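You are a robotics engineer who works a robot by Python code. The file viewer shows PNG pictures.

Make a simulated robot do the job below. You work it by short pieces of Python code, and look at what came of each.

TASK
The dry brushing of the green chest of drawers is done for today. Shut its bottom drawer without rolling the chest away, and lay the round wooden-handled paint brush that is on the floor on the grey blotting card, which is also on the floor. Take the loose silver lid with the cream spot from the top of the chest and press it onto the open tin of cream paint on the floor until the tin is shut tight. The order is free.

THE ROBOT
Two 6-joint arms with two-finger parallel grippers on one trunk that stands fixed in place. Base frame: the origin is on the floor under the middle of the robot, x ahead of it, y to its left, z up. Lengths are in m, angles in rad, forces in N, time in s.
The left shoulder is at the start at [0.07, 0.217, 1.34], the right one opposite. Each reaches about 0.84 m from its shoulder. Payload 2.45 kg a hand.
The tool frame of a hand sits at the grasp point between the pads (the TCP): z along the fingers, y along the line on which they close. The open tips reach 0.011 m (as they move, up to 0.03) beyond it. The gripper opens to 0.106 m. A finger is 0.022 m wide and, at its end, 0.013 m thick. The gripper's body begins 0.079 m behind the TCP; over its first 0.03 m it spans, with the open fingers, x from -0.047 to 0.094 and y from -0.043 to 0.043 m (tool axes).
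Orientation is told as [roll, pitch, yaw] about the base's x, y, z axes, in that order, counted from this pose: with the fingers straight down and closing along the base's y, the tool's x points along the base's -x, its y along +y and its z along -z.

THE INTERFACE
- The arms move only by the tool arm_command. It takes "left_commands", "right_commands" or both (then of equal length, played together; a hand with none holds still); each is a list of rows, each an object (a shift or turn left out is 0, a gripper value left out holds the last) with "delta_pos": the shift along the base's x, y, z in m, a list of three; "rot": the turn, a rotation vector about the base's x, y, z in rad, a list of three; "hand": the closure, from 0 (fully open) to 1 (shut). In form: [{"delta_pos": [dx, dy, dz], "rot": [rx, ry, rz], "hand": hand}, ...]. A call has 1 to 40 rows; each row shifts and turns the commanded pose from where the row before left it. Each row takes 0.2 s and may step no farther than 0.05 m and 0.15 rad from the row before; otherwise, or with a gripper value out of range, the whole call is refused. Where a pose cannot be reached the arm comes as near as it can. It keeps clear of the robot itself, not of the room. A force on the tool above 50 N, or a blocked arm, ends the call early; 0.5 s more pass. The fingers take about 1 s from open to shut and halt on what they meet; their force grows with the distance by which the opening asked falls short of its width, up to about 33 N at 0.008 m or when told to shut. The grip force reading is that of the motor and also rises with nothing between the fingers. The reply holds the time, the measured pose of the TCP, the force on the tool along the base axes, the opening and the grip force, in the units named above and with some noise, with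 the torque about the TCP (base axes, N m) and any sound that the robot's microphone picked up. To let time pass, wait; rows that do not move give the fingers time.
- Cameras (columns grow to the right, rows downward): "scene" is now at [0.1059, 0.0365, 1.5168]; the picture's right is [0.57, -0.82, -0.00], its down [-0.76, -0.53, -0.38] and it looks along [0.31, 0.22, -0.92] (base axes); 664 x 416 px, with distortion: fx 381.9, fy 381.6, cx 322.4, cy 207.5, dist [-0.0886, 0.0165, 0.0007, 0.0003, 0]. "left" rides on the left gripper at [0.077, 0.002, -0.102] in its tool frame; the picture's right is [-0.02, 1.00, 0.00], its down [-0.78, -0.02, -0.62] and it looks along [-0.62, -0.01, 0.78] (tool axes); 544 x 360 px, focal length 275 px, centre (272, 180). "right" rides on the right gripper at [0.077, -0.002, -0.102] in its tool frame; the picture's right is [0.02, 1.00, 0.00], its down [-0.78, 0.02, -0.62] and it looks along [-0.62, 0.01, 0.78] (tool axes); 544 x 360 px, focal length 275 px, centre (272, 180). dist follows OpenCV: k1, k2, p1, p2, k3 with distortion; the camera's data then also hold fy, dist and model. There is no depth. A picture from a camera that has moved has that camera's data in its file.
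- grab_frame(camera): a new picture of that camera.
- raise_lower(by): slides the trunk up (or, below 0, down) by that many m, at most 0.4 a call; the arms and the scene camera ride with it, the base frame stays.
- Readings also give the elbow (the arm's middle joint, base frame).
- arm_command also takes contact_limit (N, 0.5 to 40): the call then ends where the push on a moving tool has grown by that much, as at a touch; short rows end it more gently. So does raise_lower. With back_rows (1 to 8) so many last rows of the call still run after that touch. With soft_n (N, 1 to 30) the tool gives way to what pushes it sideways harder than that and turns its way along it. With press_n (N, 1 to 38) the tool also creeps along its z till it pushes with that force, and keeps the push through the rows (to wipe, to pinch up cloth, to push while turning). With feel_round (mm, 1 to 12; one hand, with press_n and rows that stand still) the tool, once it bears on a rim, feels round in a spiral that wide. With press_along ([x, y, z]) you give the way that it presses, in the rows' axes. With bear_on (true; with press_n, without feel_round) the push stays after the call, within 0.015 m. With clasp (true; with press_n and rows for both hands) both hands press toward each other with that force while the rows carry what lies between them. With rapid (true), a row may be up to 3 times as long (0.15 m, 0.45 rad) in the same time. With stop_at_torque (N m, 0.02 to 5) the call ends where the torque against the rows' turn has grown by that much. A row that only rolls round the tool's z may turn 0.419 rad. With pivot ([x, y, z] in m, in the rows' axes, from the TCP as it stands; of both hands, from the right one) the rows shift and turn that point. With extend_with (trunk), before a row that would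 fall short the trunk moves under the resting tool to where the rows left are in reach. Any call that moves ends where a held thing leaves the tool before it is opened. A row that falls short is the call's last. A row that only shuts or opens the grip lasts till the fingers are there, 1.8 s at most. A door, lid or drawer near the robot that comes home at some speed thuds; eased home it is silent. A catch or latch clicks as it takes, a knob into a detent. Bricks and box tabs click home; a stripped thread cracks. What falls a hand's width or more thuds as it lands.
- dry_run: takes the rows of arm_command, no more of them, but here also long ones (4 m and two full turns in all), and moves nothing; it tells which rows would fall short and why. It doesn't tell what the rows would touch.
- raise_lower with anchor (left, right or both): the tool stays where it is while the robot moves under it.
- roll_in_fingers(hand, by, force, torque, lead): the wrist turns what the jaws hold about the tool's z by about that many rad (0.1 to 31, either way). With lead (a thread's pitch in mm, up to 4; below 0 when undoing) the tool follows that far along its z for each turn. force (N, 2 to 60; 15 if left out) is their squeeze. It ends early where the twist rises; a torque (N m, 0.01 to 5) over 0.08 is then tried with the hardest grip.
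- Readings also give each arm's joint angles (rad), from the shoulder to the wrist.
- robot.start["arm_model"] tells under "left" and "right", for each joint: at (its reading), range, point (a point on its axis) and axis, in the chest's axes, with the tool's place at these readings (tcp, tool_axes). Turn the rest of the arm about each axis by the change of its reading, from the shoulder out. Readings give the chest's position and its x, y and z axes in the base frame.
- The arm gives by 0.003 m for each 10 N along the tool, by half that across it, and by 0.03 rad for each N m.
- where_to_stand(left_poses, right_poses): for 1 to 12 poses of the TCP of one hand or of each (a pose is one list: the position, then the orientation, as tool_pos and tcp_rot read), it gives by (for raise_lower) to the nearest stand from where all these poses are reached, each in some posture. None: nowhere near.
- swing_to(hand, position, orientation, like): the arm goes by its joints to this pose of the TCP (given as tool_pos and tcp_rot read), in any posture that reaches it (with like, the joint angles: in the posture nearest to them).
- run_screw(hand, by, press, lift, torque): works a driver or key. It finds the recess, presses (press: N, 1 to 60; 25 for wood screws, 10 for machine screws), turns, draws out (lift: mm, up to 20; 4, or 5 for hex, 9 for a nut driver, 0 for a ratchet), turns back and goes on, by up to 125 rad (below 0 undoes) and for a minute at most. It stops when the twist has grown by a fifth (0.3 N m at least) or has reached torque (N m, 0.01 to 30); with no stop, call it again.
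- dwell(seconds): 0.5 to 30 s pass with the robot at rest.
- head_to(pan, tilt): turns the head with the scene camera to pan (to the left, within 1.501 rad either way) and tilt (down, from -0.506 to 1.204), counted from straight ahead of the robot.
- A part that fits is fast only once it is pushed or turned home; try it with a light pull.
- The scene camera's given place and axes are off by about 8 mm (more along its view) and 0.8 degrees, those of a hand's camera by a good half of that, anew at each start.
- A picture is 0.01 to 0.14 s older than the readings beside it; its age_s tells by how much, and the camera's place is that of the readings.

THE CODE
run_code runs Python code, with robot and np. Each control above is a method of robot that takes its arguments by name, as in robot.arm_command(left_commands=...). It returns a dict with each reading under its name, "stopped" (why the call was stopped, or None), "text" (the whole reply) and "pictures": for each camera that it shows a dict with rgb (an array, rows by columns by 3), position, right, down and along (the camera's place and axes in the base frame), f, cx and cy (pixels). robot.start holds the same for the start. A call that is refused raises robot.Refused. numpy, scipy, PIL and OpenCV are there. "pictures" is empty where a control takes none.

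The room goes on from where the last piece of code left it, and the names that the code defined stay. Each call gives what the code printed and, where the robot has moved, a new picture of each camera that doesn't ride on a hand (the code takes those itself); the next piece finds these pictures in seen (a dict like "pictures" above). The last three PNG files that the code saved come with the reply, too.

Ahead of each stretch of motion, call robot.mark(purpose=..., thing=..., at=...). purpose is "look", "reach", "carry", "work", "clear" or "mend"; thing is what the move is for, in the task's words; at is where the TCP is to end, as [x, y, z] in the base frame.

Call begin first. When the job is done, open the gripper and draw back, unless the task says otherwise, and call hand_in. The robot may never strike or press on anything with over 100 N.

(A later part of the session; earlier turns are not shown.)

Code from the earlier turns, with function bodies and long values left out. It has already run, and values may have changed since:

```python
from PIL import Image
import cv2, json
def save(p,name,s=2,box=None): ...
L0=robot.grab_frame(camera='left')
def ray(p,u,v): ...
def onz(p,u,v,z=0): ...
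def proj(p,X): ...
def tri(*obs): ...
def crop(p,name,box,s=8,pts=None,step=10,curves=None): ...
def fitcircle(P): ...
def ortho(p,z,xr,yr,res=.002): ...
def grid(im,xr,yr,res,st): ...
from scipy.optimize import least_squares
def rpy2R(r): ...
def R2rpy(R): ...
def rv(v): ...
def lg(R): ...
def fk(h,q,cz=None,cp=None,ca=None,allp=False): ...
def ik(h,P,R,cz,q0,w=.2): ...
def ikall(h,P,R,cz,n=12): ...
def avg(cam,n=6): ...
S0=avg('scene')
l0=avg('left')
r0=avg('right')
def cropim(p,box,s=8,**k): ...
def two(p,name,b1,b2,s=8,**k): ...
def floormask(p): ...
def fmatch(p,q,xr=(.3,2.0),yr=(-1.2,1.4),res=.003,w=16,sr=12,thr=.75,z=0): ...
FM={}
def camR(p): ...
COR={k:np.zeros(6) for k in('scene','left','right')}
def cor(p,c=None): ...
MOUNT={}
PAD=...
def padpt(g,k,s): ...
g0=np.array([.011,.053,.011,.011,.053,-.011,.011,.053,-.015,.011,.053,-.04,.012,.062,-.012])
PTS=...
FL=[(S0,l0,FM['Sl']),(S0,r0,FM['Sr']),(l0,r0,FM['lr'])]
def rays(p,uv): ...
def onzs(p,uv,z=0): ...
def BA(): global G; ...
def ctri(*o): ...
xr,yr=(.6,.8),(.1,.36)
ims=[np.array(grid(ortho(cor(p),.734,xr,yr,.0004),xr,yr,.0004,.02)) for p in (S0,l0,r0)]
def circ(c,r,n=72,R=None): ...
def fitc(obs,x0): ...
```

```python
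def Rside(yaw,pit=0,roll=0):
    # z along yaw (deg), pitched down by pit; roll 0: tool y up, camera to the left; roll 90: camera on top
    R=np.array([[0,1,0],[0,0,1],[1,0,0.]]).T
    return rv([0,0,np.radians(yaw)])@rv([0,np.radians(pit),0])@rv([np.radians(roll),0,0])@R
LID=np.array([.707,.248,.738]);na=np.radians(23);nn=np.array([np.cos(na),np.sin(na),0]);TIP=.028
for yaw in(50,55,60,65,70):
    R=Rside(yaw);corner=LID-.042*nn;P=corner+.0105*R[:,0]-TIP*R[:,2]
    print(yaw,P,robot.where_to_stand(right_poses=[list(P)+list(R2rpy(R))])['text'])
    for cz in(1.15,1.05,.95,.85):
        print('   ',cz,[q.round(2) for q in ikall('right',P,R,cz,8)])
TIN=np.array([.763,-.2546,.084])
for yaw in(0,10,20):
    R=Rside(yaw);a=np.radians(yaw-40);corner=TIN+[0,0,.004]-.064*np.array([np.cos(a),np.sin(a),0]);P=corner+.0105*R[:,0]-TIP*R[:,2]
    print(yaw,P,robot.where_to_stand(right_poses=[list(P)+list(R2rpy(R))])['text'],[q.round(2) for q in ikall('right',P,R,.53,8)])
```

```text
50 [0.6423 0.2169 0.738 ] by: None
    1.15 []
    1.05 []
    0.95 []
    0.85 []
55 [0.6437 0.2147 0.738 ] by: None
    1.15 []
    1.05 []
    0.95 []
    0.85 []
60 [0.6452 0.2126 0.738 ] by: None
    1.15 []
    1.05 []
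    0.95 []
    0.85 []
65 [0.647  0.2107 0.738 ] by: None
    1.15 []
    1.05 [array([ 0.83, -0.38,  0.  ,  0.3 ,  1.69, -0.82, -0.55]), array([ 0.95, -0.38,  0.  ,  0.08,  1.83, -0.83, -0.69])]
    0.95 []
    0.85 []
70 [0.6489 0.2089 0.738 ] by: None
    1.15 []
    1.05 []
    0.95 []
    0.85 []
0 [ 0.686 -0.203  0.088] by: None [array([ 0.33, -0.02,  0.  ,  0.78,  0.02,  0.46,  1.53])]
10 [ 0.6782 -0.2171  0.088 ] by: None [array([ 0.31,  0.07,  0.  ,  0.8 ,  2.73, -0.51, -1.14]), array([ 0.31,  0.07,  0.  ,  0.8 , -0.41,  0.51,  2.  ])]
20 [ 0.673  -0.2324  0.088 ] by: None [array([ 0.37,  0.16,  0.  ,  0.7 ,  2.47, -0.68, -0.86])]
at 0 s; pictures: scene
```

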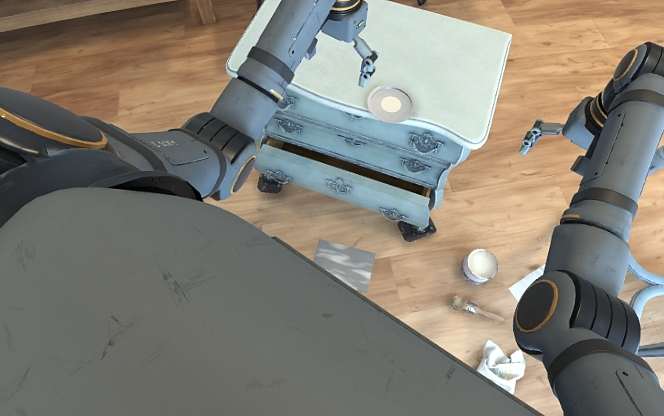

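```python
ST=robot.start
def pose(h,s=None):
    s=s or ST;return np.array(s[h+'_tool_pos']),rpy2R(s[h+'_tcp_rot'])
def dry(h,way):
    P,R=pose(h);rows=[]
    for p,r in way: rows.append(dict(delta_pos=list(map(float,p-P)),rot=list(map(float,lg(r@R.T)))));P,R=p,r
    return robot.dry_run(**{h+'_commands':rows})['text']
for yaw,cz in((70,1.01),(75,.97),(80,.93),(85,.88)):
    R=Rside(yaw);corner=LID-.042*nn;P=corner+.0105*R[:,0]-TIP*R[:,2]
    print(yaw,[q.round(2) for q in ikall('right',P,R,cz,8)],dry('right',[(P+[0,0,1.34-cz],R)]))
for yaw in(-15,-5,5):
    R=Rside(yaw);P=TIN+[0,0,.004]-(.064+TIP)*R[:,2]
    print('tin',yaw,P,[q.round(2) for q in ikall('right',P,R,.528,8)],dry('right',[(P+[0,0,.812],R)]))
for roll in(0,180):
  for yaw in(10,23):
    R=Rside(yaw,0,roll);P=LID-.042*nn-TIP*R[:,2]
    print('left',roll,yaw,P,robot.where_to_stand(left_poses=[list(P)+list(R2rpy(R))])['text'])
    for cz in(1.2,1.1,1.0,.9): print('    ',cz,[q.round(2) for q in ikall('left',P,R,cz,8)],dry('left',[(P+[0,0,1.34-cz],R)]))
```

```text
70 [array([ 0.8 , -0.38,  0.  ,  0.5 ,  1.48, -0.9 , -0.29])] right hand would fall short: row 1 (row 1: the arm would meet the robot's body; short by 0.167 m and 0.785 rad; the last pose is in reach with the trunk moved by -0.55 m; with extend_with the robot looks for a place from which the rows are in reach)
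75 [array([ 0.85, -0.37,  0.  ,  0.54,  1.42, -1.  , -0.16])] right hand would fall short: row 1 (row 1: the arm would meet the robot's body; short by 0.12 m and 0.541 rad; the last pose is in reach with the trunk moved by -0.45 m; with extend_with the robot looks for a place from which the rows are in reach)
80 [array([ 0.95, -0.36,  0.  ,  0.5 ,  1.41, -1.08, -0.09])] right hand would fall short: row 1 (row 1: the arm would meet the robot's body; short by 0.061 m and 0.262 rad; the last pose is in reach with the trunk moved by -0.3 m; with extend_with the robot looks for a place from which the rows are in reach)
85 [array([ 1.11, -0.34,  0.  ,  0.4 ,  1.44, -1.17, -0.05])] every row is in reach
tin -15 [ 0.6741 -0.2308  0.088 ] [array([ 0.31, -0.08,  0.  ,  0.81,  0.57,  0.55,  0.99]), array([ 0.31, -0.08,  0.  ,  0.81, -2.57, -0.55, -2.15])] right hand would fall short: row 1 (row 1: the arm can't take that pose from this posture; short by 0.029 m and 0.401 rad; another posture of the arm reaches the last pose; with extend_with the robot looks for a place from which the rows are in reach)
tin -5 [ 0.6714 -0.2466  0.088 ] [array([0.26, 0.02, 0.  , 0.89, 0.2 , 0.43, 1.41])] right hand would fall short: row 1 (row 1: joint 4 at its end (1 is at the shoulder); short by 0.015 m and 0.192 rad; another posture of the arm reaches the last pose; with extend_with the robot looks for a place from which the rows are in reach)
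tin 5 [ 0.6714 -0.2626  0.088 ] [array([ 0.27,  0.12,  0.  ,  0.85, -0.26,  0.47,  1.93])] every row is in reach
left 0 10 [0.6408 0.2267 0.738 ] by: -0.3
     1.2 [array([ 0.2 , -0.05,  0.  ,  0.89,  0.37,  0.53, -1.95]), array([ 0.2 , -0.05,  0.  ,  0.89, -2.77, -0.53,  1.19])] every row is in reach
     1.1 [array([ 0.04, -0.07,  0.  ,  1.41,  0.94,  0.22, -2.57]), array([ 0.04, -0.07,  0.  ,  1.41, -2.2 , -0.22,  0.57])] left hand would fall short: row 1 (row 1: the arm would meet the robot's body; short by 0.061 m and 0.908 rad; another posture of the arm reaches the last pose; with extend_with the robot looks for a place from which the rows are in reach)
     1.0 [array([ 0.02, -0.1 ,  0.  ,  1.74, -0.79, -0.25, -0.9 ]), array([ 0.02, -0.1 ,  0.  ,  1.74,  2.35,  0.25,  2.24])] left hand would fall short: row 1 (row 1: the arm would meet the robot's body; short by 0.082 m and 1.012 rad; another posture of the arm reaches the last pose; with extend_with the robot looks for a place from which the rows are in reach)
     0.9 [array([ 0.11, -0.14,  0.  ,  1.96, -0.39, -0.51, -1.36]), array([ 0.11, -0.14,  0.  ,  1.96,  2.75,  0.51,  1.78])] left hand would fall short: row 1 (row 1: the arm would meet the robot's body; short by 0.124 m and 1.065 rad; another posture of the arm reaches the last pose; with extend_with the robot looks for a place from which the rows are in reach)
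left 0 23 [0.6426 0.2206 0.738 ] by: -0.8
     1.2 [array([ 0.29, -0.15,  0.  ,  0.73, -2.45, -0.73,  0.87]), array([ 0.29, -0.15,  0.  ,  0.73,  0.69,  0.73, -2.28])] left hand would fall short: row 1 (row 1: the arm would meet the robot's body; short by 0.097 m and 1.03 rad; another posture of the arm reaches the last pose; with extend_with the robot looks for a place from which the rows are in reach)
     1.1 [array([ 0.1 , -0.2 ,  0.  ,  1.32, -2.06, -0.47,  0.32]), array([ 0.1 , -0.2 ,  0.  ,  1.32,  1.08,  0.47, -2.82])] left hand would fall short: row 1 (row 1: the arm would meet the robot's body; short by 0.079 m and 1.065 rad; the last pose is in reach with the trunk moved by 0.1 m; with extend_with the robot looks for a place from which the rows are in reach)
     1.0 [array([ 0.07, -0.27,  0.  ,  1.65, -1.48, -0.41, -0.4 ]), array([ 0.07, -0.27,  0.  ,  1.65,  1.66,  0.41,  2.74])] left hand would fall short: row 1 (row 1: the arm would meet the robot's body; short by 0.096 m and 1.117 rad; the last pose is in reach with the trunk moved by -0.45 m; with extend_with the robot looks for a place from which the rows are in reach)
     0.9 [array([ 0.15, -0.36,  0.  ,  1.87, -1.01, -0.51, -1.02]), array([ 0.15, -0.36,  0.  ,  1.87,  2.13,  0.51,  2.12])] left hand would fall short: row 1 (row 1: the arm would meet the robot's body; short by 0.137 m and 1.117 rad; the last pose is in reach with the trunk moved by -0.35 m; with extend_with the robot looks for a place from which the rows are in reach)
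left 180 10 [0.6408 0.2267 0.738 ] by: -0.3
     1.2 [array([ 0.2 , -0.05,  0.  ,  0.89,  0.37,  0.53,  1.19]), array([ 0.2 , -0.05,  0.  ,  0.89, -2.77, -0.53, -1.95])] left hand would fall short: row 1 (row 1: the arm can't take that pose from this posture; short by 0.03 m and 0.384 rad; another posture of the arm reaches the last pose; with extend_with the robot looks for a place from which the rows are in reach)
     1.1 [array([ 0.04, -0.07,  0.  ,  1.41,  0.94,  0.22,  0.57]), array([ 0.04, -0.07,  0.  ,  1.41, -2.2 , -0.22, -2.57])] left hand would fall short: row 1 (row 1: joint 6 at its end (1 is at the shoulder); short by 0.007 m and 0.105 rad; another posture of the arm reaches the last pose; with extend_with the robot looks for a place from which the rows are in reach)
     1.0 [array([ 0.02, -0.1 ,  0.  ,  1.74, -0.79, -0.25,  2.24]), array([ 0.02, -0.1 ,  0.  ,  1.74,  2.35,  0.25, -0.9 ])] every row is in reach
     0.9 [array([ 0.11, -0.14,  0.  ,  1.96, -0.39, -0.51,  1.78]), array([ 0.11, -0.14,  0.  ,  1.96,  2.75,  0.51, -1.36])] every row is in reach
left 180 23 [0.6426 0.2206 0.738 ] by: -0.8
     1.2 [array([ 0.29, -0.15,  0.  ,  0.73,  0.69,  0.73,  0.87]), array([ 0.29, -0.15,  0.  ,  0.73, -2.45, -0.73, -2.28])] left hand would fall short: row 1 (row 1: joint 6 at its end (1 is at the shoulder); short by 0.031 m and 0.401 rad; another posture of the arm reaches the last pose; with extend_with the robot looks for a place from which the rows are in reach)
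     1.1 [array([ 0.1 , -0.2 ,  0.  ,  1.32,  1.08,  0.47,  0.32]), array([ 0.1 , -0.2 ,  0.  ,  1.32, -2.06, -0.47, -2.82])] left hand would fall short: row 1 (row 1: joint 6 at its end (1 is at the shoulder); short by 0.009 m and 0.157 rad; the last pose is in reach with the trunk moved by 0.1 m; with extend_with the robot looks for a place from which the rows are in reach)
     1.0 [array([ 0.07, -0.27,  0.  ,  1.65, -1.48, -0.41,  2.75]), array([ 0.07, -0.27,  0.  ,  1.65,  1.66,  0.41, -0.4 ])] left hand would fall short: row 1 (row 1: the arm would meet the robot's body; short by 0.018 m and 0.244 rad; the last pose is in reach with the trunk moved by -0.45 m; with extend_with the robot looks for a place from which the rows are in reach)
     0.9 [array([ 0.15, -0.36,  0.  ,  1.87, -1.01, -0.51,  2.12]), array([ 0.15, -0.36,  0.  ,  1.87,  2.13,  0.51, -1.02])] left hand would fall short: row 1 (row 1: the arm would meet the robot's body; short by 0.032 m and 0.332 rad; the last pose is in reach with the trunk moved by -0.35 m; with extend_with the robot looks for a place from which the rows are in reach)
at 0 s; pictures: scene
```

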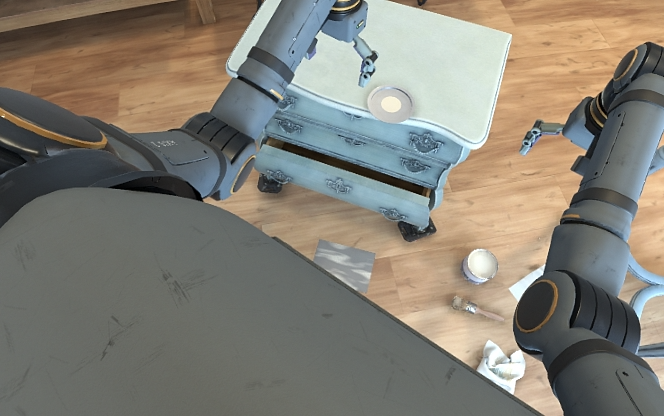

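```python
import re,time
def fkc(h,q,cz=None):
    P,R=fk(h,q,cz);return P+np.array([.0043,.002,-.002]),R
def jway(h,qs,n=6,cz=None):
    way=[];q0=np.array(ST[h+'_joint angles'])
    for q in qs:
        for t in np.linspace(0,1,n+1)[1:]: way.append(fkc(h,q0+(np.array(q)-q0)*t,cz))
        q0=np.array(q)
    return way
t0=time.time()
for q1,q4 in((.2,1.),(.3,.8),(.4,.7),(.5,.6),(.6,.5),(.7,.5),(.8,.5),(1.0,.5),(1.6,.6),(1.8,.5)):
    way=jway('right',[[q1,-.1,0,q4,.5,-1.,0]],6)
    q2s=np.arange(-.12,-.41,-.01)
    way+=[fkc('right',[q1,a,0,q4,.5,-1.,0]) for a in q2s]
    t=dry('right',way);m=re.search(r'rows? (\d+)',t)
    print(q1,q4,q2s[int(m.group(1))-7].round(2) if m else None,t[:170])
print(time.time()-t0)
CARD=np.array([onz(cor(S0),*q,0) for q in[(319,238.7),(375.5,253),(366.5,293)]]);CARD=np.vstack([CARD,CARD[0]+CARD[2]-CARD[1]]);print(CARD,CARD.mean(0))
print(onz(cor(S0),451.5,301,.033),onz(cor(l0),111,13,.033))
```

```text
0.2 1.0 -0.18 right hand would fall short: row 13, 14, 15, 16, 17, 18, 19, 20, 21, 22, 23, 24, 25, 26, 27, 28, 29, 30, 31, 32, 33, 34, 35 (row 13: the arm would meet the robot's body; 
0.3 0.8 -0.18 right hand would fall short: row 13, 14, 15, 16, 17, 18, 19, 20, 21, 22, 23, 24, 25, 26, 27, 28, 29, 30, 31, 32, 33, 34, 35 (row 13: the arm would meet the robot's body; 
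0.4 0.7 -0.21 right hand would fall short: row 16, 17, 18, 19, 20, 21, 22, 23, 24, 25, 26, 27, 28, 29, 30, 31, 32, 33, 34, 35 (row 16: the arm would meet the robot's body; short by 0.0
0.5 0.6 -0.24 right hand would fall short: row 19, 20, 21, 22, 23, 24, 25, 26, 27, 28, 29, 30, 31, 32, 33, 34, 35 (row 19: the arm would meet the robot's body; short by 0.008 m and 0.0
0.6 0.5 -0.27 right hand would fall short: row 22, 23, 24, 25, 26, 27, 28, 29, 30, 31, 32, 33, 34, 35 (row 22: the arm would meet the robot's body; short by 0.007 m and 0.0 rad; no cle
0.7 0.5 -0.3 right hand would fall short: row 25, 26, 27, 28, 29, 30, 31, 32, 33, 34, 35 (row 25: the arm would meet the robot's body; short by 0.006 m and 0.017 rad; no clear posture
0.8 0.5 -0.32 right hand would fall short: row 27, 28, 29, 30, 31, 32, 33, 34, 35 (row 27: the arm would meet the robot's body; short by 0.005 m and 0.0 rad; the last pose is in reach 
1.0 0.5 -0.37 right hand would fall short: row 32, 33, 34, 35 (row 32: the arm would meet the robot's body; short by 0.007 m and 0.017 rad; the last pose is in reach with the trunk mov
1.6 0.6 None every row is in reach
1.8 0.5 None every row is in reach
3.5262033939361572
[[0.51   0.3418 0.    ]
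 [0.5906 0.1162 0.    ]
 [0.4314 0.0592 0.    ]
 [0.3507 0.2848 0.    ]] [0.4707 0.2005 0.    ]
[ 0.5824 -0.2291  0.033 ] [ 0.5829 -0.2246  0.033 ]
at 0 s; pictures: scene
```

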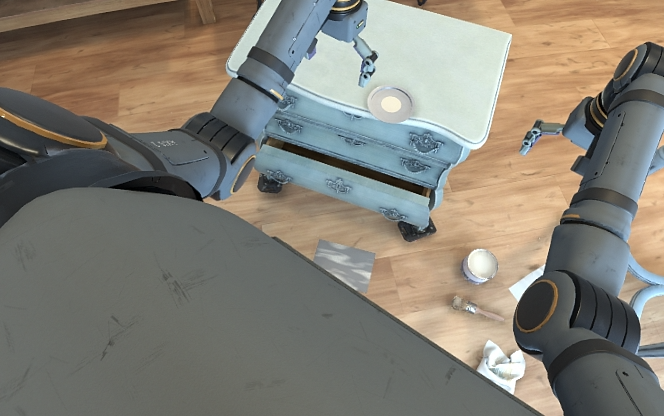

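```python
def upd(r,show=True):
    global ST
    ST=r
    if show: print(r['text'])
    return r
def grab(cam):
    p=dict(robot.grab_frame(camera=cam)['pictures'][cam]);p['cam']=cam;return p
robot.mark(purpose='reach',thing='round wooden-handled paint brush',at=[.606,-.304,.03])
upd(robot.raise_lower(by=-.2))
S1,l1,r1=grab('scene'),grab('left'),grab('right')
save(l1,'a.png');save(r1,'b.png')
```

```text
time_s: 3.0
left_tool_pos: [0.5343, 0.304, 0.792]
left_tcp_rot: [-0.002, 0.002, 0.0]
left_wrist_force: [-0.1, 0.1, 0.0]
left_torque: [0.0, 0.04, 0.04]
left_grip_width: 0.1059
left_grip_force: 0.0
left_joint angles: [0.473, 0.26, 0.0, 1.541, 0.258, -2.014, -0.009]
left_elbow: [0.2267, 0.2925, 0.8974]
right_tool_pos: [0.5944, -0.1128, 0.7599]
right_tcp_rot: [-0.002, 0.003, -0.001]
right_wrist_force: [0.7, 0.0, -0.4]
right_torque: [0.0, 0.03, -0.02]
right_grip_width: 0.1058
right_grip_force: 0.1
right_joint angles: [0.67, -0.227, 0.0, 1.134, -0.183, -1.812, 0.098]
right_elbow: [0.2706, -0.1495, 0.9291]
trunk travel left (down, up): [-0.612, 0.328]
chest position: [0.0025, 0.0006, 1.1396]
chest axes: [[1.0, 0.0, -0.0034], [0.0, 1.0, -0.0007], [0.0034, 0.0007, 1.0]]
head pan, tilt: [0.609, 1.176]
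at 3 s; pictures: scene, a.png, b.png
```

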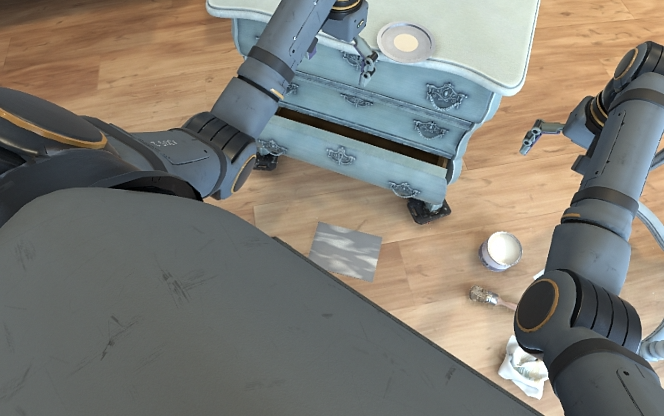

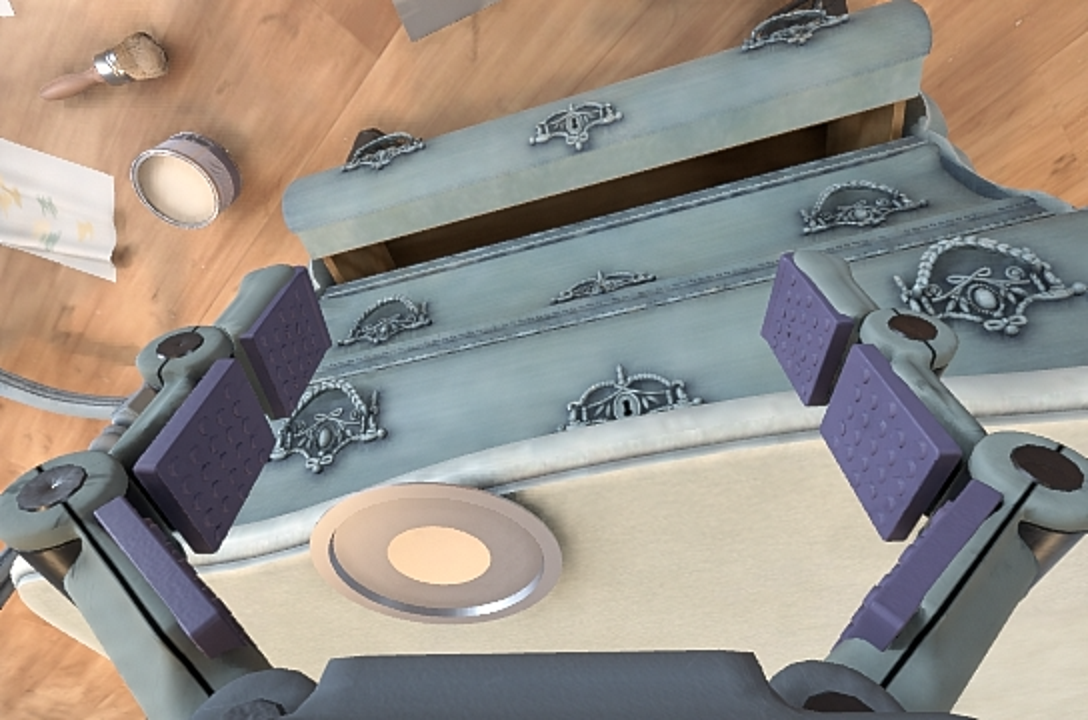

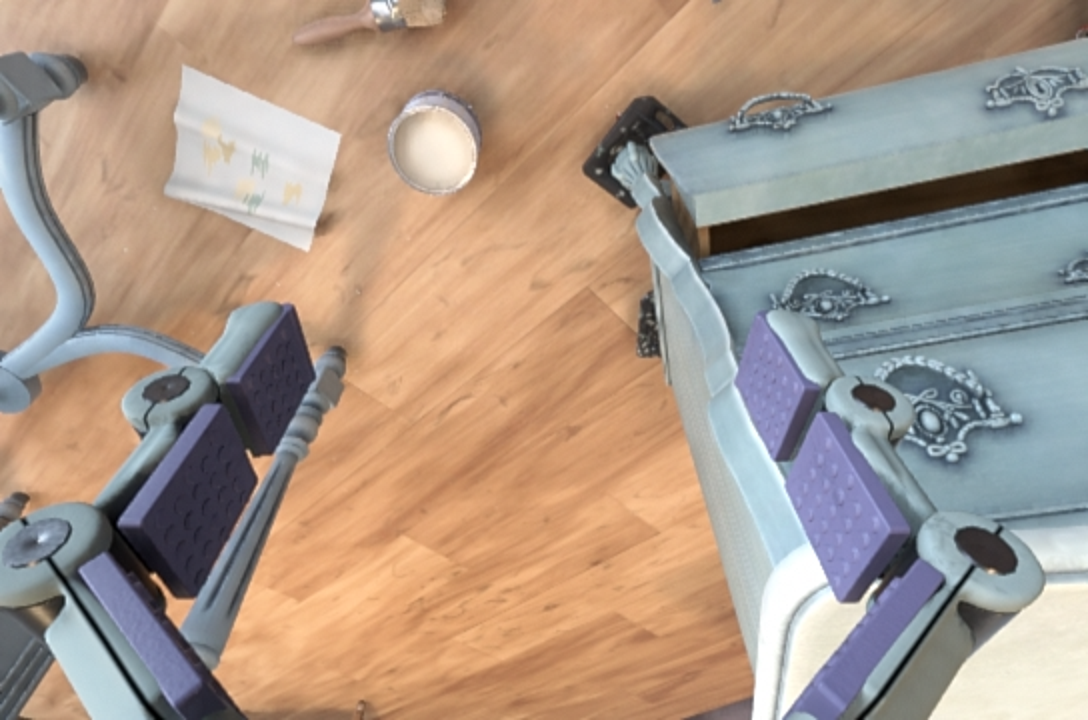

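```python
from scipy.ndimage import map_coordinates
def addfloor(a,b,**k):
    M=fmatch(cor(a),cor(b),**k)
    M=[m for m in M if np.linalg.norm(m[2]-m[3])<.012]
    M=M[::max(1,len(M)//30)];FL.append((a,b,M));print(a['cam'],b['cam'],len(M),np.mean([m[3]-m[2] for m in M],0) if M else None)
for a,b in((S0,S1),(l0,l1),(r0,r1),(S1,r1),(S1,l1),(l1,r1)): addfloor(a,b)
PTS['spot'].append((l1,219.7,278.3))
BA()
def edgepts(p,c,r,w=3,n=72,R=None,thr=4,sel=None):
    pc=cor(p);U=proj(pc,circ(c,r,n+1,R))[:-1];T=np.roll(U,-1,0)-np.roll(U,1,0);N=np.c_[T[:,1],-T[:,0]];N/=np.linalg.norm(N,axis=1)[:,None]
    im=cv2.GaussianBlur(p['rgb'].astype(np.float32),(0,0),.6);s=np.arange(-w,w+.01,.1);out=[]
    for i,(u,nv) in enumerate(zip(U,N)):
        if sel is not None and not sel(360*i/n,u): continue
        q=u+s[:,None]*nv
        if q.min()<1 or q[:,0].max()>im.shape[1]-2 or q[:,1].max()>im.shape[0]-2: continue
        g=np.sqrt(sum((map_coordinates(im[...,k],(q+.5*nv)[:,::-1].T,order=1)-map_coordinates(im[...,k],(q-.5*nv)[:,::-1].T,order=1))**2 for k in range(3)))
        j=g.argmax()
        if g[j]>thr and 1<j<len(s)-2: out.append(q[j])
    return np.array(out)
def fitc2(obs,x0):
    def f(x):
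        r=[]
        for p,uv in obs:
            pc=cor(p);X=onzs(pc,uv,x[2]);d=X-x[:3];Y=x[:3]+d*(x[3]/np.linalg.norm(d,axis=1))[:,None]
            T=proj(pc,Y+1e-3*np.c_[-d[:,1],d[:,0],0*d[:,0]])-proj(pc,Y);N=np.c_[T[:,1],-T[:,0]];N/=np.linalg.norm(N,axis=1)[:,None]
            r.append(((proj(pc,Y)-uv)*N).sum(1))
        return np.concatenate(r)
    s=least_squares(f,x0,loss='cauchy',f_scale=.5,x_scale=.001);return s.x,np.median(np.abs(s.fun))
res={}
for k,x in dict(outer=[.707,.248,.742,.0608],inner=[.707,.248,.742,.0513],spot=[.707,.248,.738,.0255]).items():
    x=np.array(x)
    for w in(3,1.5): x,e=fitc2([(p,edgepts(p,x[:3],x[3],w)) for p in(S0,l0,r0,S1,l1)],x)
    res[k]=x;print(k,x,e)
crop(l1,'a.png',(130,210,300,325),9,curves=[proj(cor(l1),circ(x[:3],x[3])) for x in res.values()])
Image.fromarray(np.hstack([cropim(l1,(15,5,135,125),8),cropim(r1,(135,0,255,120),8)])).save('b.png')
crop(S1,'c.png',(340,5,480,85),10)
```

```text
scene scene 46 [-0.0003  0.0002  0.    ]
left left 15 [-0.003  -0.0002  0.    ]
right right 39 [-0.0004 -0.0001  0.    ]
scene right 41 [-0.0001 -0.0004  0.    ]
scene left 5 [-0.0019  0.      0.    ]
left right 5 [0.002  0.0002 0.    ]
rms 0.5413088801614727 {'scene': array([ 0.003 ,  0.0028,  0.0077,  0.0116, -0.0048,  0.0051]), 'left': array([ 0.0017,  0.0051,  0.0059,  0.0042, -0.001 ,  0.0061]), 'right': array([ 0.0061, -0.0042,  0.0035,  0.0034,  0.0073,  0.0015])} [[ 0.0108  0.0526  0.0096]
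 [ 0.0104  0.0536 -0.0166]
 [ 0.0106  0.0537 -0.0233]
 [ 0.0103  0.0542 -0.0484]
 [ 0.0118  0.0647 -0.0206]]
sd [[0.0013 0.0013 0.0016 0.001  0.0011 0.0012]
 [0.0001 0.0005 0.001  0.0011 0.001  0.001 ]
 [0.0002 0.0006 0.001  0.0011 0.0013 0.0009]]
outer [0.706  0.2485 0.741  0.0605] 0.4044259843022024
inner [0.7058 0.2487 0.7417 0.0515] 0.3455667853716067
spot [0.7055 0.2488 0.7381 0.0249] 0.3500846027631467
at 3 s; pictures: a.png, b.png, c.png
```

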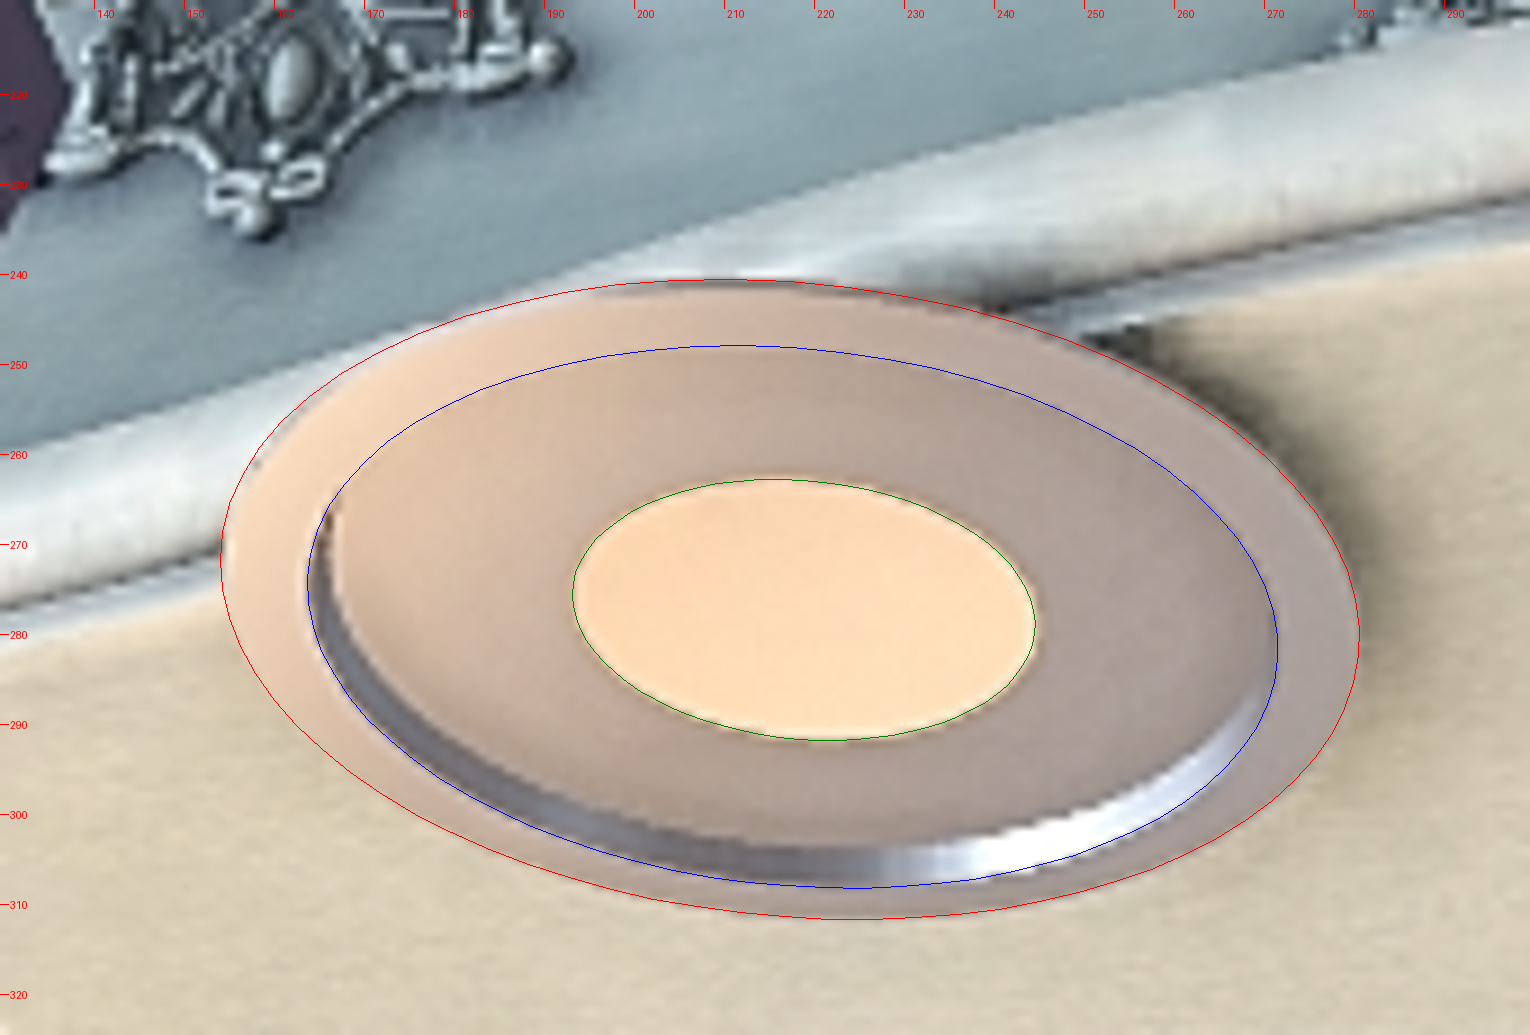

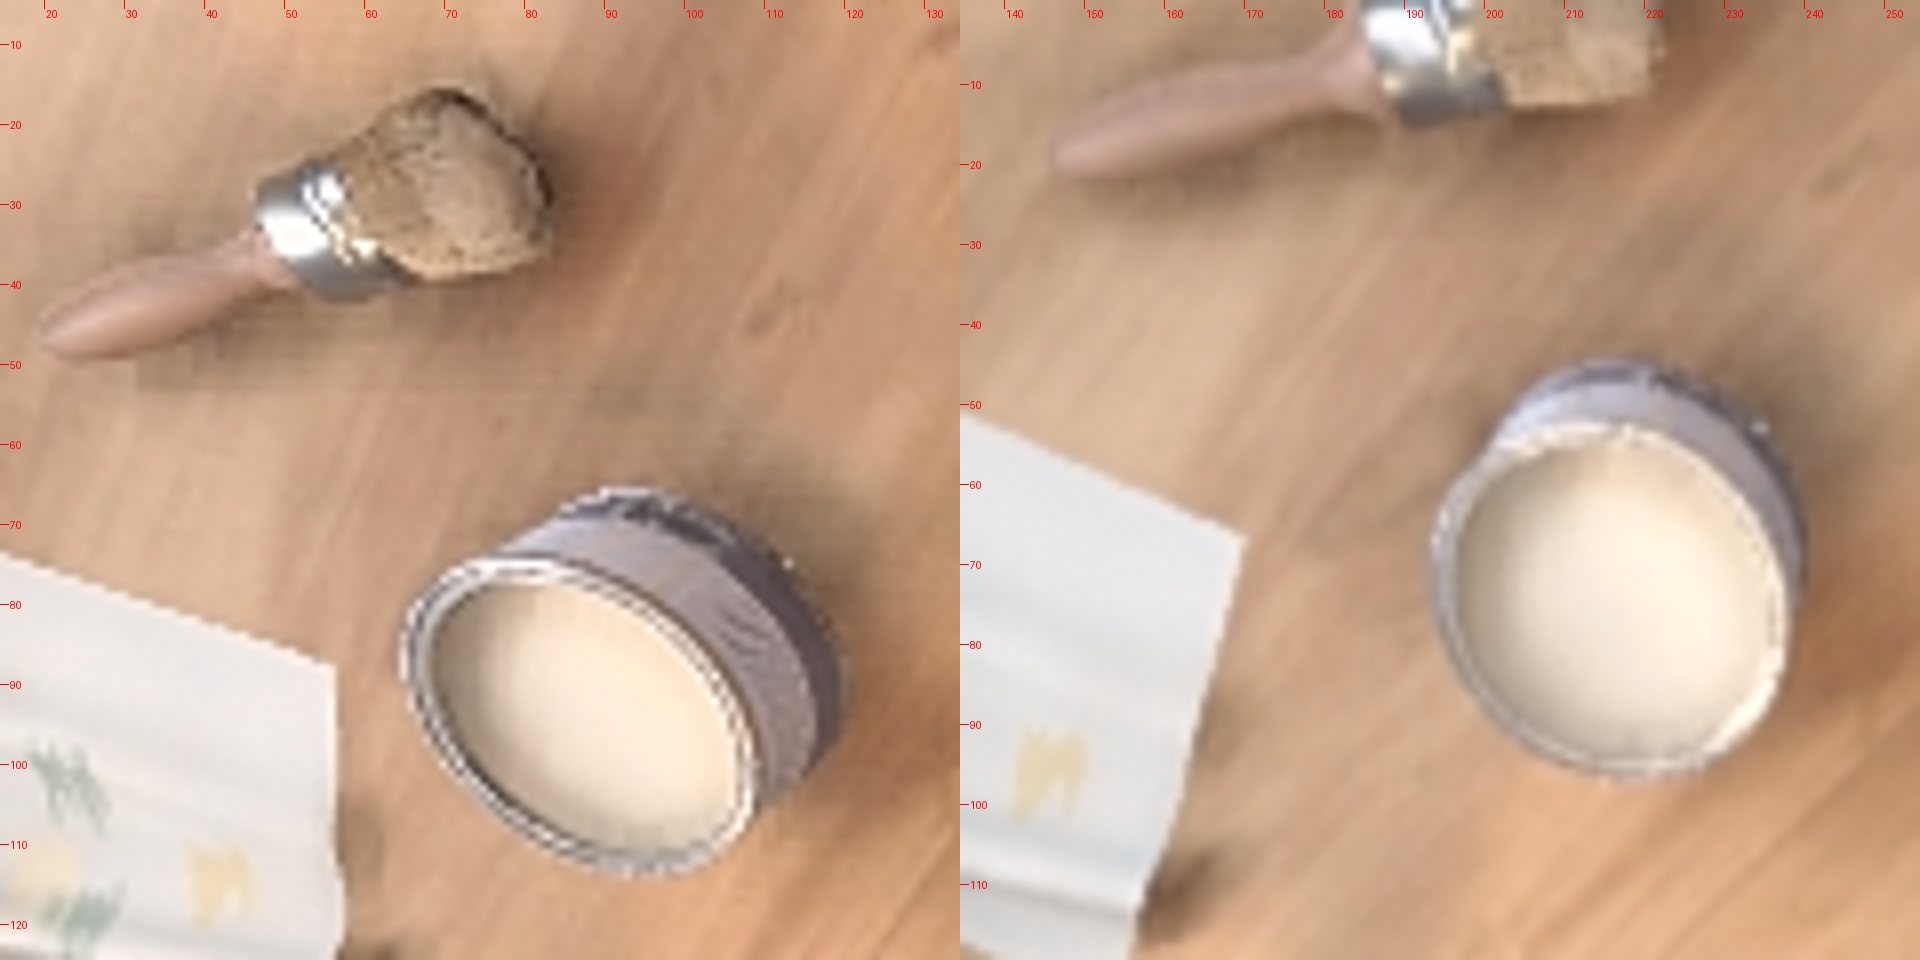

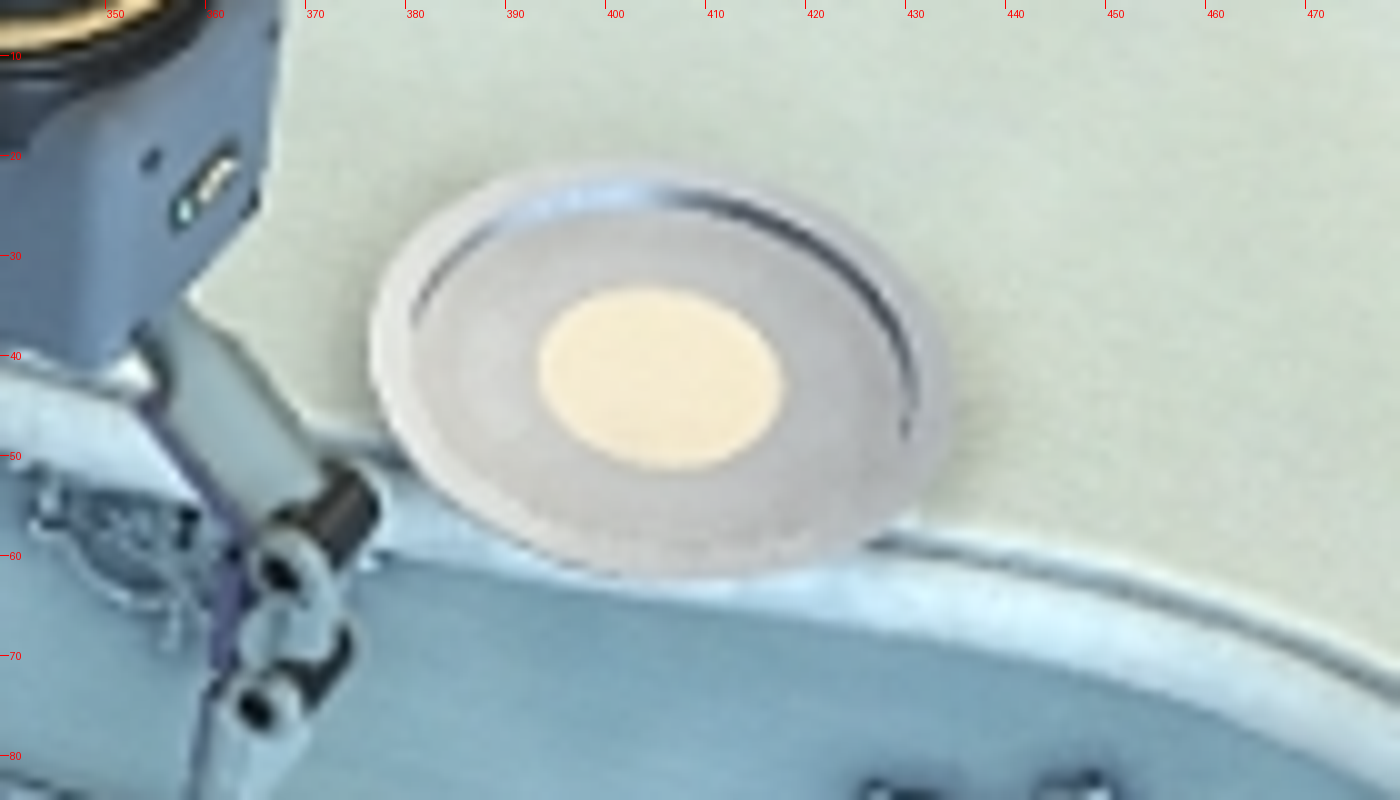

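```python
def unit(v): v=np.array(v,float);return v/np.linalg.norm(v)
def Rzx(z,x):
    z=unit(z);x=unit(np.array(x)-np.dot(x,z)*z);return np.array([x,np.cross(z,x),z]).T
btip=ctri((S0,503.5,319),(l0,60,33.3),(r0,167,9.2),(l1,19.5,47),(r1,146,19.3));fer=ctri((S0,471,307),(l0,91,21.5),(l1,55,33.3));print(btip,fer)
BT,FER=btip[0],fer[0];BA_=unit(FER-BT);print(BA_,np.degrees(np.arctan2(BA_[1],BA_[0])))
x=np.array([.763,-.2546,.084,.0616])
for w in(2,1.5): x,e=fitc2([(p,edgepts(p,x[:3],x[3],w)) for p in(S0,l0,r0,S1,l1,r1)],x)
print('tin',x,e)
fw=unit(np.cross(BA_,[0,0,1]));dn=np.cross(BA_,fw);print(fw,dn)
for lean in(5,10,15,20):
    Rg=Rzx(dn*np.cos(np.radians(lean))+fw*np.sin(np.radians(lean)),BA_);Pg=FER-.013*Rg[:,2]
    print(lean,Pg,[q.round(2) for q in ikall('right',Pg,Rg,.528,6)],dry('right',[(Pg+[0,0,.612],Rg)]))
HO=np.array([.44,0,.22]);RhR=Rzx([0,1,-1],[-1,0,0]);PhR=HO-.013*RhR[:,2]
RhL=Rzx([.3,-1,-1],[-1,0,0]);PhL=HO+[.06,0,0]-.015*RhL[:,2]
print([q.round(2) for q in ikall('right',PhR,RhR,.528,6)],dry('right',[(Pg+[0,0,.612],Rg),(PhR+[0,0,.612],RhR)]))
print([q.round(2) for q in ikall('left',PhL,RhL,.528,6)],[q.round(2) for q in ikall('left',PhL-.1*RhL[:,2],RhL,.528,6)],dry('left',[(PhL-.1*RhL[:,2]+[0,0,.612],RhL),(PhL+[0,0,.612],RhL)]))
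CARD=np.array([onz(cor(S1),*q,0) for q in[(319,222),(382.5,236.5),(373,281.5)]]);CARD=np.vstack([CARD,CARD[0]+CARD[2]-CARD[1]]);print(CARD,CARD.mean(0))
```

```text
(array([ 0.6376, -0.4368,  0.0142]), [0.0017, 0.0007, 0.0013, 0.002, 0.0014]) (array([ 0.6017, -0.3035,  0.0301]), [0.0001, 0.0011, 0.0011])
[-0.2584  0.9593  0.1141] 105.07650675542992
tin [ 0.7591 -0.2533  0.0847  0.0606] 0.2744803495483899
[ 0.9656  0.2601 -0.    ] [-0.0297  0.1102 -0.9935]
5 [ 0.601  -0.3052  0.0429] [array([ 0.69,  0.21,  0.  ,  0.76,  0.31, -1.43,  1.14])] every row is in reach
10 [ 0.5999 -0.3055  0.0428] [array([ 0.59,  0.24,  0.  ,  0.91,  0.37, -1.4 ,  1.15])] every row is in reach
15 [ 0.5988 -0.3058  0.0425] [array([ 0.5 ,  0.26,  0.  ,  1.02,  0.44, -1.34,  1.16])] every row is in reach
20 [ 0.5978 -0.306   0.0422] [array([ 0.42,  0.28,  0.  ,  1.11,  0.5 , -1.27,  1.16])] every row is in reach
[array([ 0.16, -0.26,  0.  ,  1.93,  0.59, -1.99,  0.32])] right hand would fall short: row 2 (row 2: the arm would meet the robot's body; short by 0.03 m and 0.105 rad; the last pose is in reach with the trunk moved by 0.15 m; with extend_with the robot looks for a place from which the rows are in reach)
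[array([ 0.2 , -0.25,  0.  ,  1.88,  0.53, -1.77,  0.29])] [array([ 0.27,  0.07,  0.  ,  2.06,  0.89, -1.87,  0.56])] left hand would fall short: row 1, 2 (row 1: joint 5 at its end (1 is at the shoulder); short by 0.252 m and 0.785 rad; the last pose is in reach with the trunk moved by 0.15 m; with extend_with the robot looks for a place from which the rows are in reach)
[[0.505  0.3379 0.    ]
 [0.5892 0.1169 0.    ]
 [0.4305 0.0583 0.    ]
 [0.3463 0.2794 0.    ]] [0.4678 0.1981 0.    ]
at 3 s; pictures: scene
```

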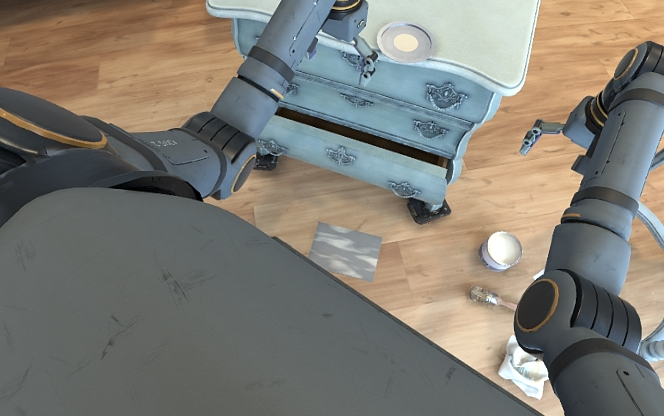

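```python
def sm(t): return t*t*(3-2*t)
def jpath(h,q1,P1,R1,n):
    q0=np.array(ST[h+'_joint angles']);cz=ST['chest position'][2];P0,R0=CMD[h]
    a0,b0=fk(h,q0,cz);a1,b1=fk(h,q1,cz);way=[]
    for t in np.linspace(0,1,n+1)[1:]:
        s=sm(t);p,r=fk(h,q0+(q1-q0)*s,cz)
        way.append((p+(1-s)*(P0-a0)+s*(P1-a1),rv((1-s)*lg(R0@b0.T)+s*lg(R1@b1.T))@r))
    return way
def ikc(h,P,R,q0=None,cz=None):
    return ik(h,np.array(P)-[.004,.001,-.002],R,ST['chest position'][2] if cz is None else cz,ST[h+'_joint angles'] if q0 is None else q0)
CMD={h:pose(h) for h in('left','right')}
HO=np.array([.47,0,.15]);a=np.radians(54);RhR=Rzx([0,np.sin(a),-np.cos(a)],[-1,0,0]);PhR=HO-.013*RhR[:,2]
RhL=Rzx([.25,-np.sin(a),-np.cos(a)],[-1,0,0]);PhL=HO+[.06,0,0]-.015*RhL[:,2]
lean=15;Rg=Rzx(dn*np.cos(np.radians(lean))+fw*np.sin(np.radians(lean)),BA_);Pg=FER-.013*Rg[:,2]
U=np.array([0,0,.612])
print(ikc('right',PhR+U,RhR),dry('right',[(Pg-.11*Rg[:,2]+U,Rg),(Pg+U,Rg),(PhR+U,RhR)]))
PwL=PhL-.1*RhL[:,2];qL,e=ikc('left',PwL+U,RhL);print(qL,e,ikc('left',PhL+U,RhL))
wL=jpath('left',qL,PwL+U,RhL,18)
print(dry('left',wL+[(PhL+U,RhL)]));print(np.array([w[0] for w in wL])[::2])
PwR=Pg-.11*Rg[:,2];qR,e=ikc('right',PwR+U,Rg);print(qR,e);wR=jpath('right',qR,PwR+U,Rg,18);print(dry('right',wR));print(np.array([w[0] for w in wR])[::2])
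LID=np.array([.706,.2486,.738])
for yaw in(68,70,72,74,76,78):
    R=Rside(yaw);P=LID-.040*nn+.0105*R[:,0]-TIP*R[:,2];q,e=ikc('right',P+U,R,[1.6,-.3,0,.7,1.,-1.,0])
    q0,e0=ikc('right',P+U-.06*R[:,2],R,q)
    print(yaw,q,e,q0,dry('right',jpath('right',q0,P+U-.06*R[:,2],R,10)+[(P+U,R),(P+U+[0,0,.01],R),(P+U+[0,0,.01]-.16*R[:,2],R)]))
```

```text
(array([ 0.1594, -0.0969,  0.    ,  1.6479,  0.8587, -1.7145,  0.1883]), np.float64(2.0708124058635468e-08)) every row is in reach
[ 0.1338  0.1792  0.      1.8441  1.0748 -1.5338  0.3524] 1.5490094391438848e-09 (array([ 0.1714, -0.1158,  0.    ,  1.6224,  0.7951, -1.4649,  0.1768]), np.float64(3.320599135969925e-09))
every row is in reach
[[0.5345 0.302  0.7914]
 [0.5356 0.2876 0.7871]
 [0.5364 0.2615 0.7818]
 [0.535  0.2273 0.7793]
 [0.5307 0.1896 0.7822]
 [0.5235 0.1536 0.7913]
 [0.5151 0.1237 0.8045]
 [0.5074 0.1026 0.8177]
 [0.5028 0.0917 0.8263]]
[ 0.4175  0.4098  0.      1.4385  0.5779 -1.6482  1.3032] 1.41040746743469e-09
every row is in reach
[[ 0.5946 -0.1149  0.7591]
 [ 0.5955 -0.1306  0.754 ]
 [ 0.5962 -0.1579  0.7468]
 [ 0.5956 -0.1926  0.741 ]
 [ 0.593  -0.2296  0.7391]
 [ 0.5886 -0.2643  0.7418]
 [ 0.5832 -0.2929  0.7479]
 [ 0.5781 -0.313   0.7548]
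 [ 0.575  -0.3235  0.7594]]
68 [ 1.5422 -0.4014  0.      0.772   1.0022 -1.0752  0.896 ] 0.01496844760896318 [ 1.3248 -0.3954  0.      1.2071  0.8609 -1.2326  1.0678] right hand would fall short: row 11, 12, 13 (row 11: the arm would meet the robot's body; short by 0.054 m and 0.0 rad; another posture of the arm reaches the last pose; with extend_with the robot looks for a place from which the rows are in reach)
70 [ 1.5407 -0.4014  0.      0.7653  1.0247 -1.0771  0.8784] 0.009576732747675884 [ 1.348  -0.3726  0.      1.158   0.9251 -1.2331  1.034 ] right hand would fall short: row 11, 12 (row 11: the arm would meet the robot's body; short by 0.027 m and 0.0 rad; another posture of the arm reaches the last pose; with extend_with the robot looks for a place from which the rows are in reach)
72 [ 1.5397 -0.4014  0.      0.7576  1.0476 -1.079   0.8606] 0.004193788588643937 [ 1.3733 -0.3514  0.      1.1041  0.9883 -1.2348  0.9968] every row is in reach
74 [ 1.5474 -0.3979  0.      0.7352  1.0807 -1.0823  0.835 ] 8.52905543281085e-10 [ 1.4011 -0.3318  0.      1.0447  1.0507 -1.2379  0.9562] every row is in reach
76 [ 1.5879 -0.3824  0.      0.656   1.1512 -1.09    0.7782] 3.497622402958127e-12 [ 1.432  -0.3136  0.      0.9787  1.1122 -1.2427  0.9117] every row is in reach
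78 [ 1.6393 -0.3673  0.      0.5564  1.227  -1.0979  0.7113] 3.0252717261864123e-12 [ 1.467  -0.2968  0.      0.9046  1.1732 -1.249   0.8629] every row is in reach
at 3 s; pictures: scene
```

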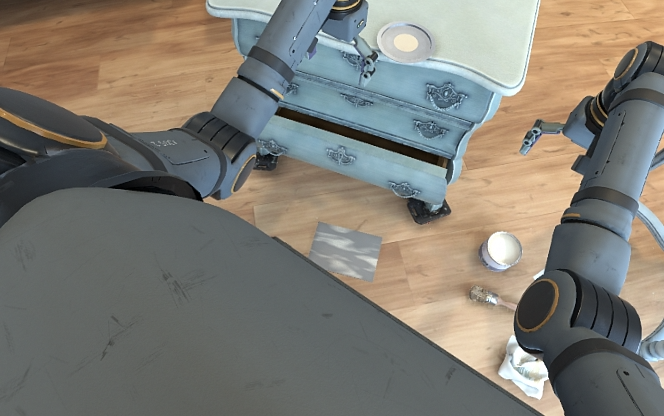

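```python
HAND={'left':0.,'right':0.}
def mkrows(h,way,hand=None):
    P,R=CMD[h];rows=[]
    for i,(p,r) in enumerate(way):
        d=dict(delta_pos=list(map(float,p-P)),rot=list(map(float,lg(r@R.T))));P,R=p,r
        if hand is not None: d['hand']=float(hand[i]) if np.ndim(hand) else float(HAND[h]+(hand-HAND[h])*min(1,(i+1)/max(1,.7*len(way))))
        rows.append(d)
    return rows
def sync():
    for h in CMD: CMD[h]=pose(h)
def brief(r,hs=('left','right')):
    print('t',r['time_s'],'stopped',r['stopped'],'chest z',r['chest position'][2])
    for h in hs: print(' ',h,r[h+'_tool_pos'],r[h+'_tcp_rot'],'F',r[h+'_wrist_force'],'T',r[h+'_torque'],'w',r[h+'_grip_width'],'gf',r[h+'_grip_force'],'q',r[h+'_joint angles'])
    for l in r['text'].split('\n'):
        if not re.match(r'(time_s|left_|right_|trunk travel|chest |head pan)',l): print('  >',l)
def go(left=None,right=None,lh=None,rh=None,**kw):
    n=max(len(left or []),len(right or []));a={};W={}
    for h,w,g in(('left',left,lh),('right',right,rh)):
        if w is None: continue
        w=list(w)+[w[-1]]*(n-len(w));W[h]=w;a[h+'_commands']=mkrows(h,w,g)
    r=upd(robot.arm_command(**a,**kw),False);brief(r,list(W))
    for h,g in(('left',lh),('right',rh)):
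        if h not in W: continue
        if g is not None: HAND[h]=float(np.ravel(g)[-1])
        P,R=pose(h);print('  err',h,P-W[h][-1][0],lg(R@W[h][-1][1].T))
        CMD[h]=pose(h) if (r['stopped'] or 'press_n' in kw or 'soft_n' in kw) else W[h][-1]
    return r
def line(h,P1,R1=None,n=None,v=.03,start=None,ease=True):
    P0,R0=start or CMD[h];P1=np.array(P1,float)
    if R1 is None: R1=R0
    w=lg(R1@R0.T)
    if n is None: n=int(max(2,np.ceil(1.5*max(np.linalg.norm(P1-P0)/v,np.linalg.norm(w)/.14))))
    return [(P0+(P1-P0)*s,rv(w*s)@R0) for s in [(sm(t) if ease else t) for t in np.linspace(0,1,n+1)[1:]]]
def hold(h,n): return [CMD[h]]*n
robot.mark(purpose='reach',thing='round wooden-handled paint brush',at=list(map(float,PwR)))
go(left=wL,right=wR,lh=.48,rh=.32)
brief(upd(robot.raise_lower(by=-.36),False));sync()
S2,l2,r2=grab('scene'),grab('left'),grab('right')
save(l2,'a.png');save(r2,'b.png')
```

```text
t 7.9 stopped None chest z 1.1397
  left [0.5019, 0.091, 0.8277] [-0.957, -0.144, 0.203] F [-0.4, 0.4, -0.1] T [0.0, -0.02, -0.02] w 0.055 gf 0.0 q [0.131, 0.19, 0.0, 1.845, 1.084, -1.525, 0.351]
  right [0.5739, -0.3236, 0.7604] [0.261, 0.109, -1.303] F [-0.6, 0.5, 0.4] T [-0.02, -0.01, 0.0] w 0.072 gf 0.1 q [0.415, 0.403, 0.0, 1.443, 0.569, -1.649, 1.3]
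  > left joints allow a turn about the tool's z of: [3.316, -2.618]
  > right joints allow a turn about the tool's z of: [1.571, -4.189]
  err left [-0.0002  0.0007  0.0001] [ 0.     -0.001   0.0034]
  err right [-0.0006  0.0013  0.0003] [-0.0054 -0.0006  0.0048]
t 12.6 stopped None chest z 0.779
  left [0.5011, 0.0929, 0.4676] [-0.956, -0.145, 0.202] F [-0.5, 0.6, 0.2] T [0.03, 0.0, 0.02] w 0.055 gf 0.1 q [0.134, 0.19, 0.0, 1.843, 1.084, -1.527, 0.353]
  right [0.5731, -0.3253, 0.401] [0.261, 0.112, -1.303] F [-0.6, 0.3, 0.0] T [-0.01, 0.03, -0.01] w 0.072 gf 0.1 q [0.419, 0.403, 0.0, 1.443, 0.569, -1.651, 1.3]
at 13 s; pictures: scene, a.png, b.png
```

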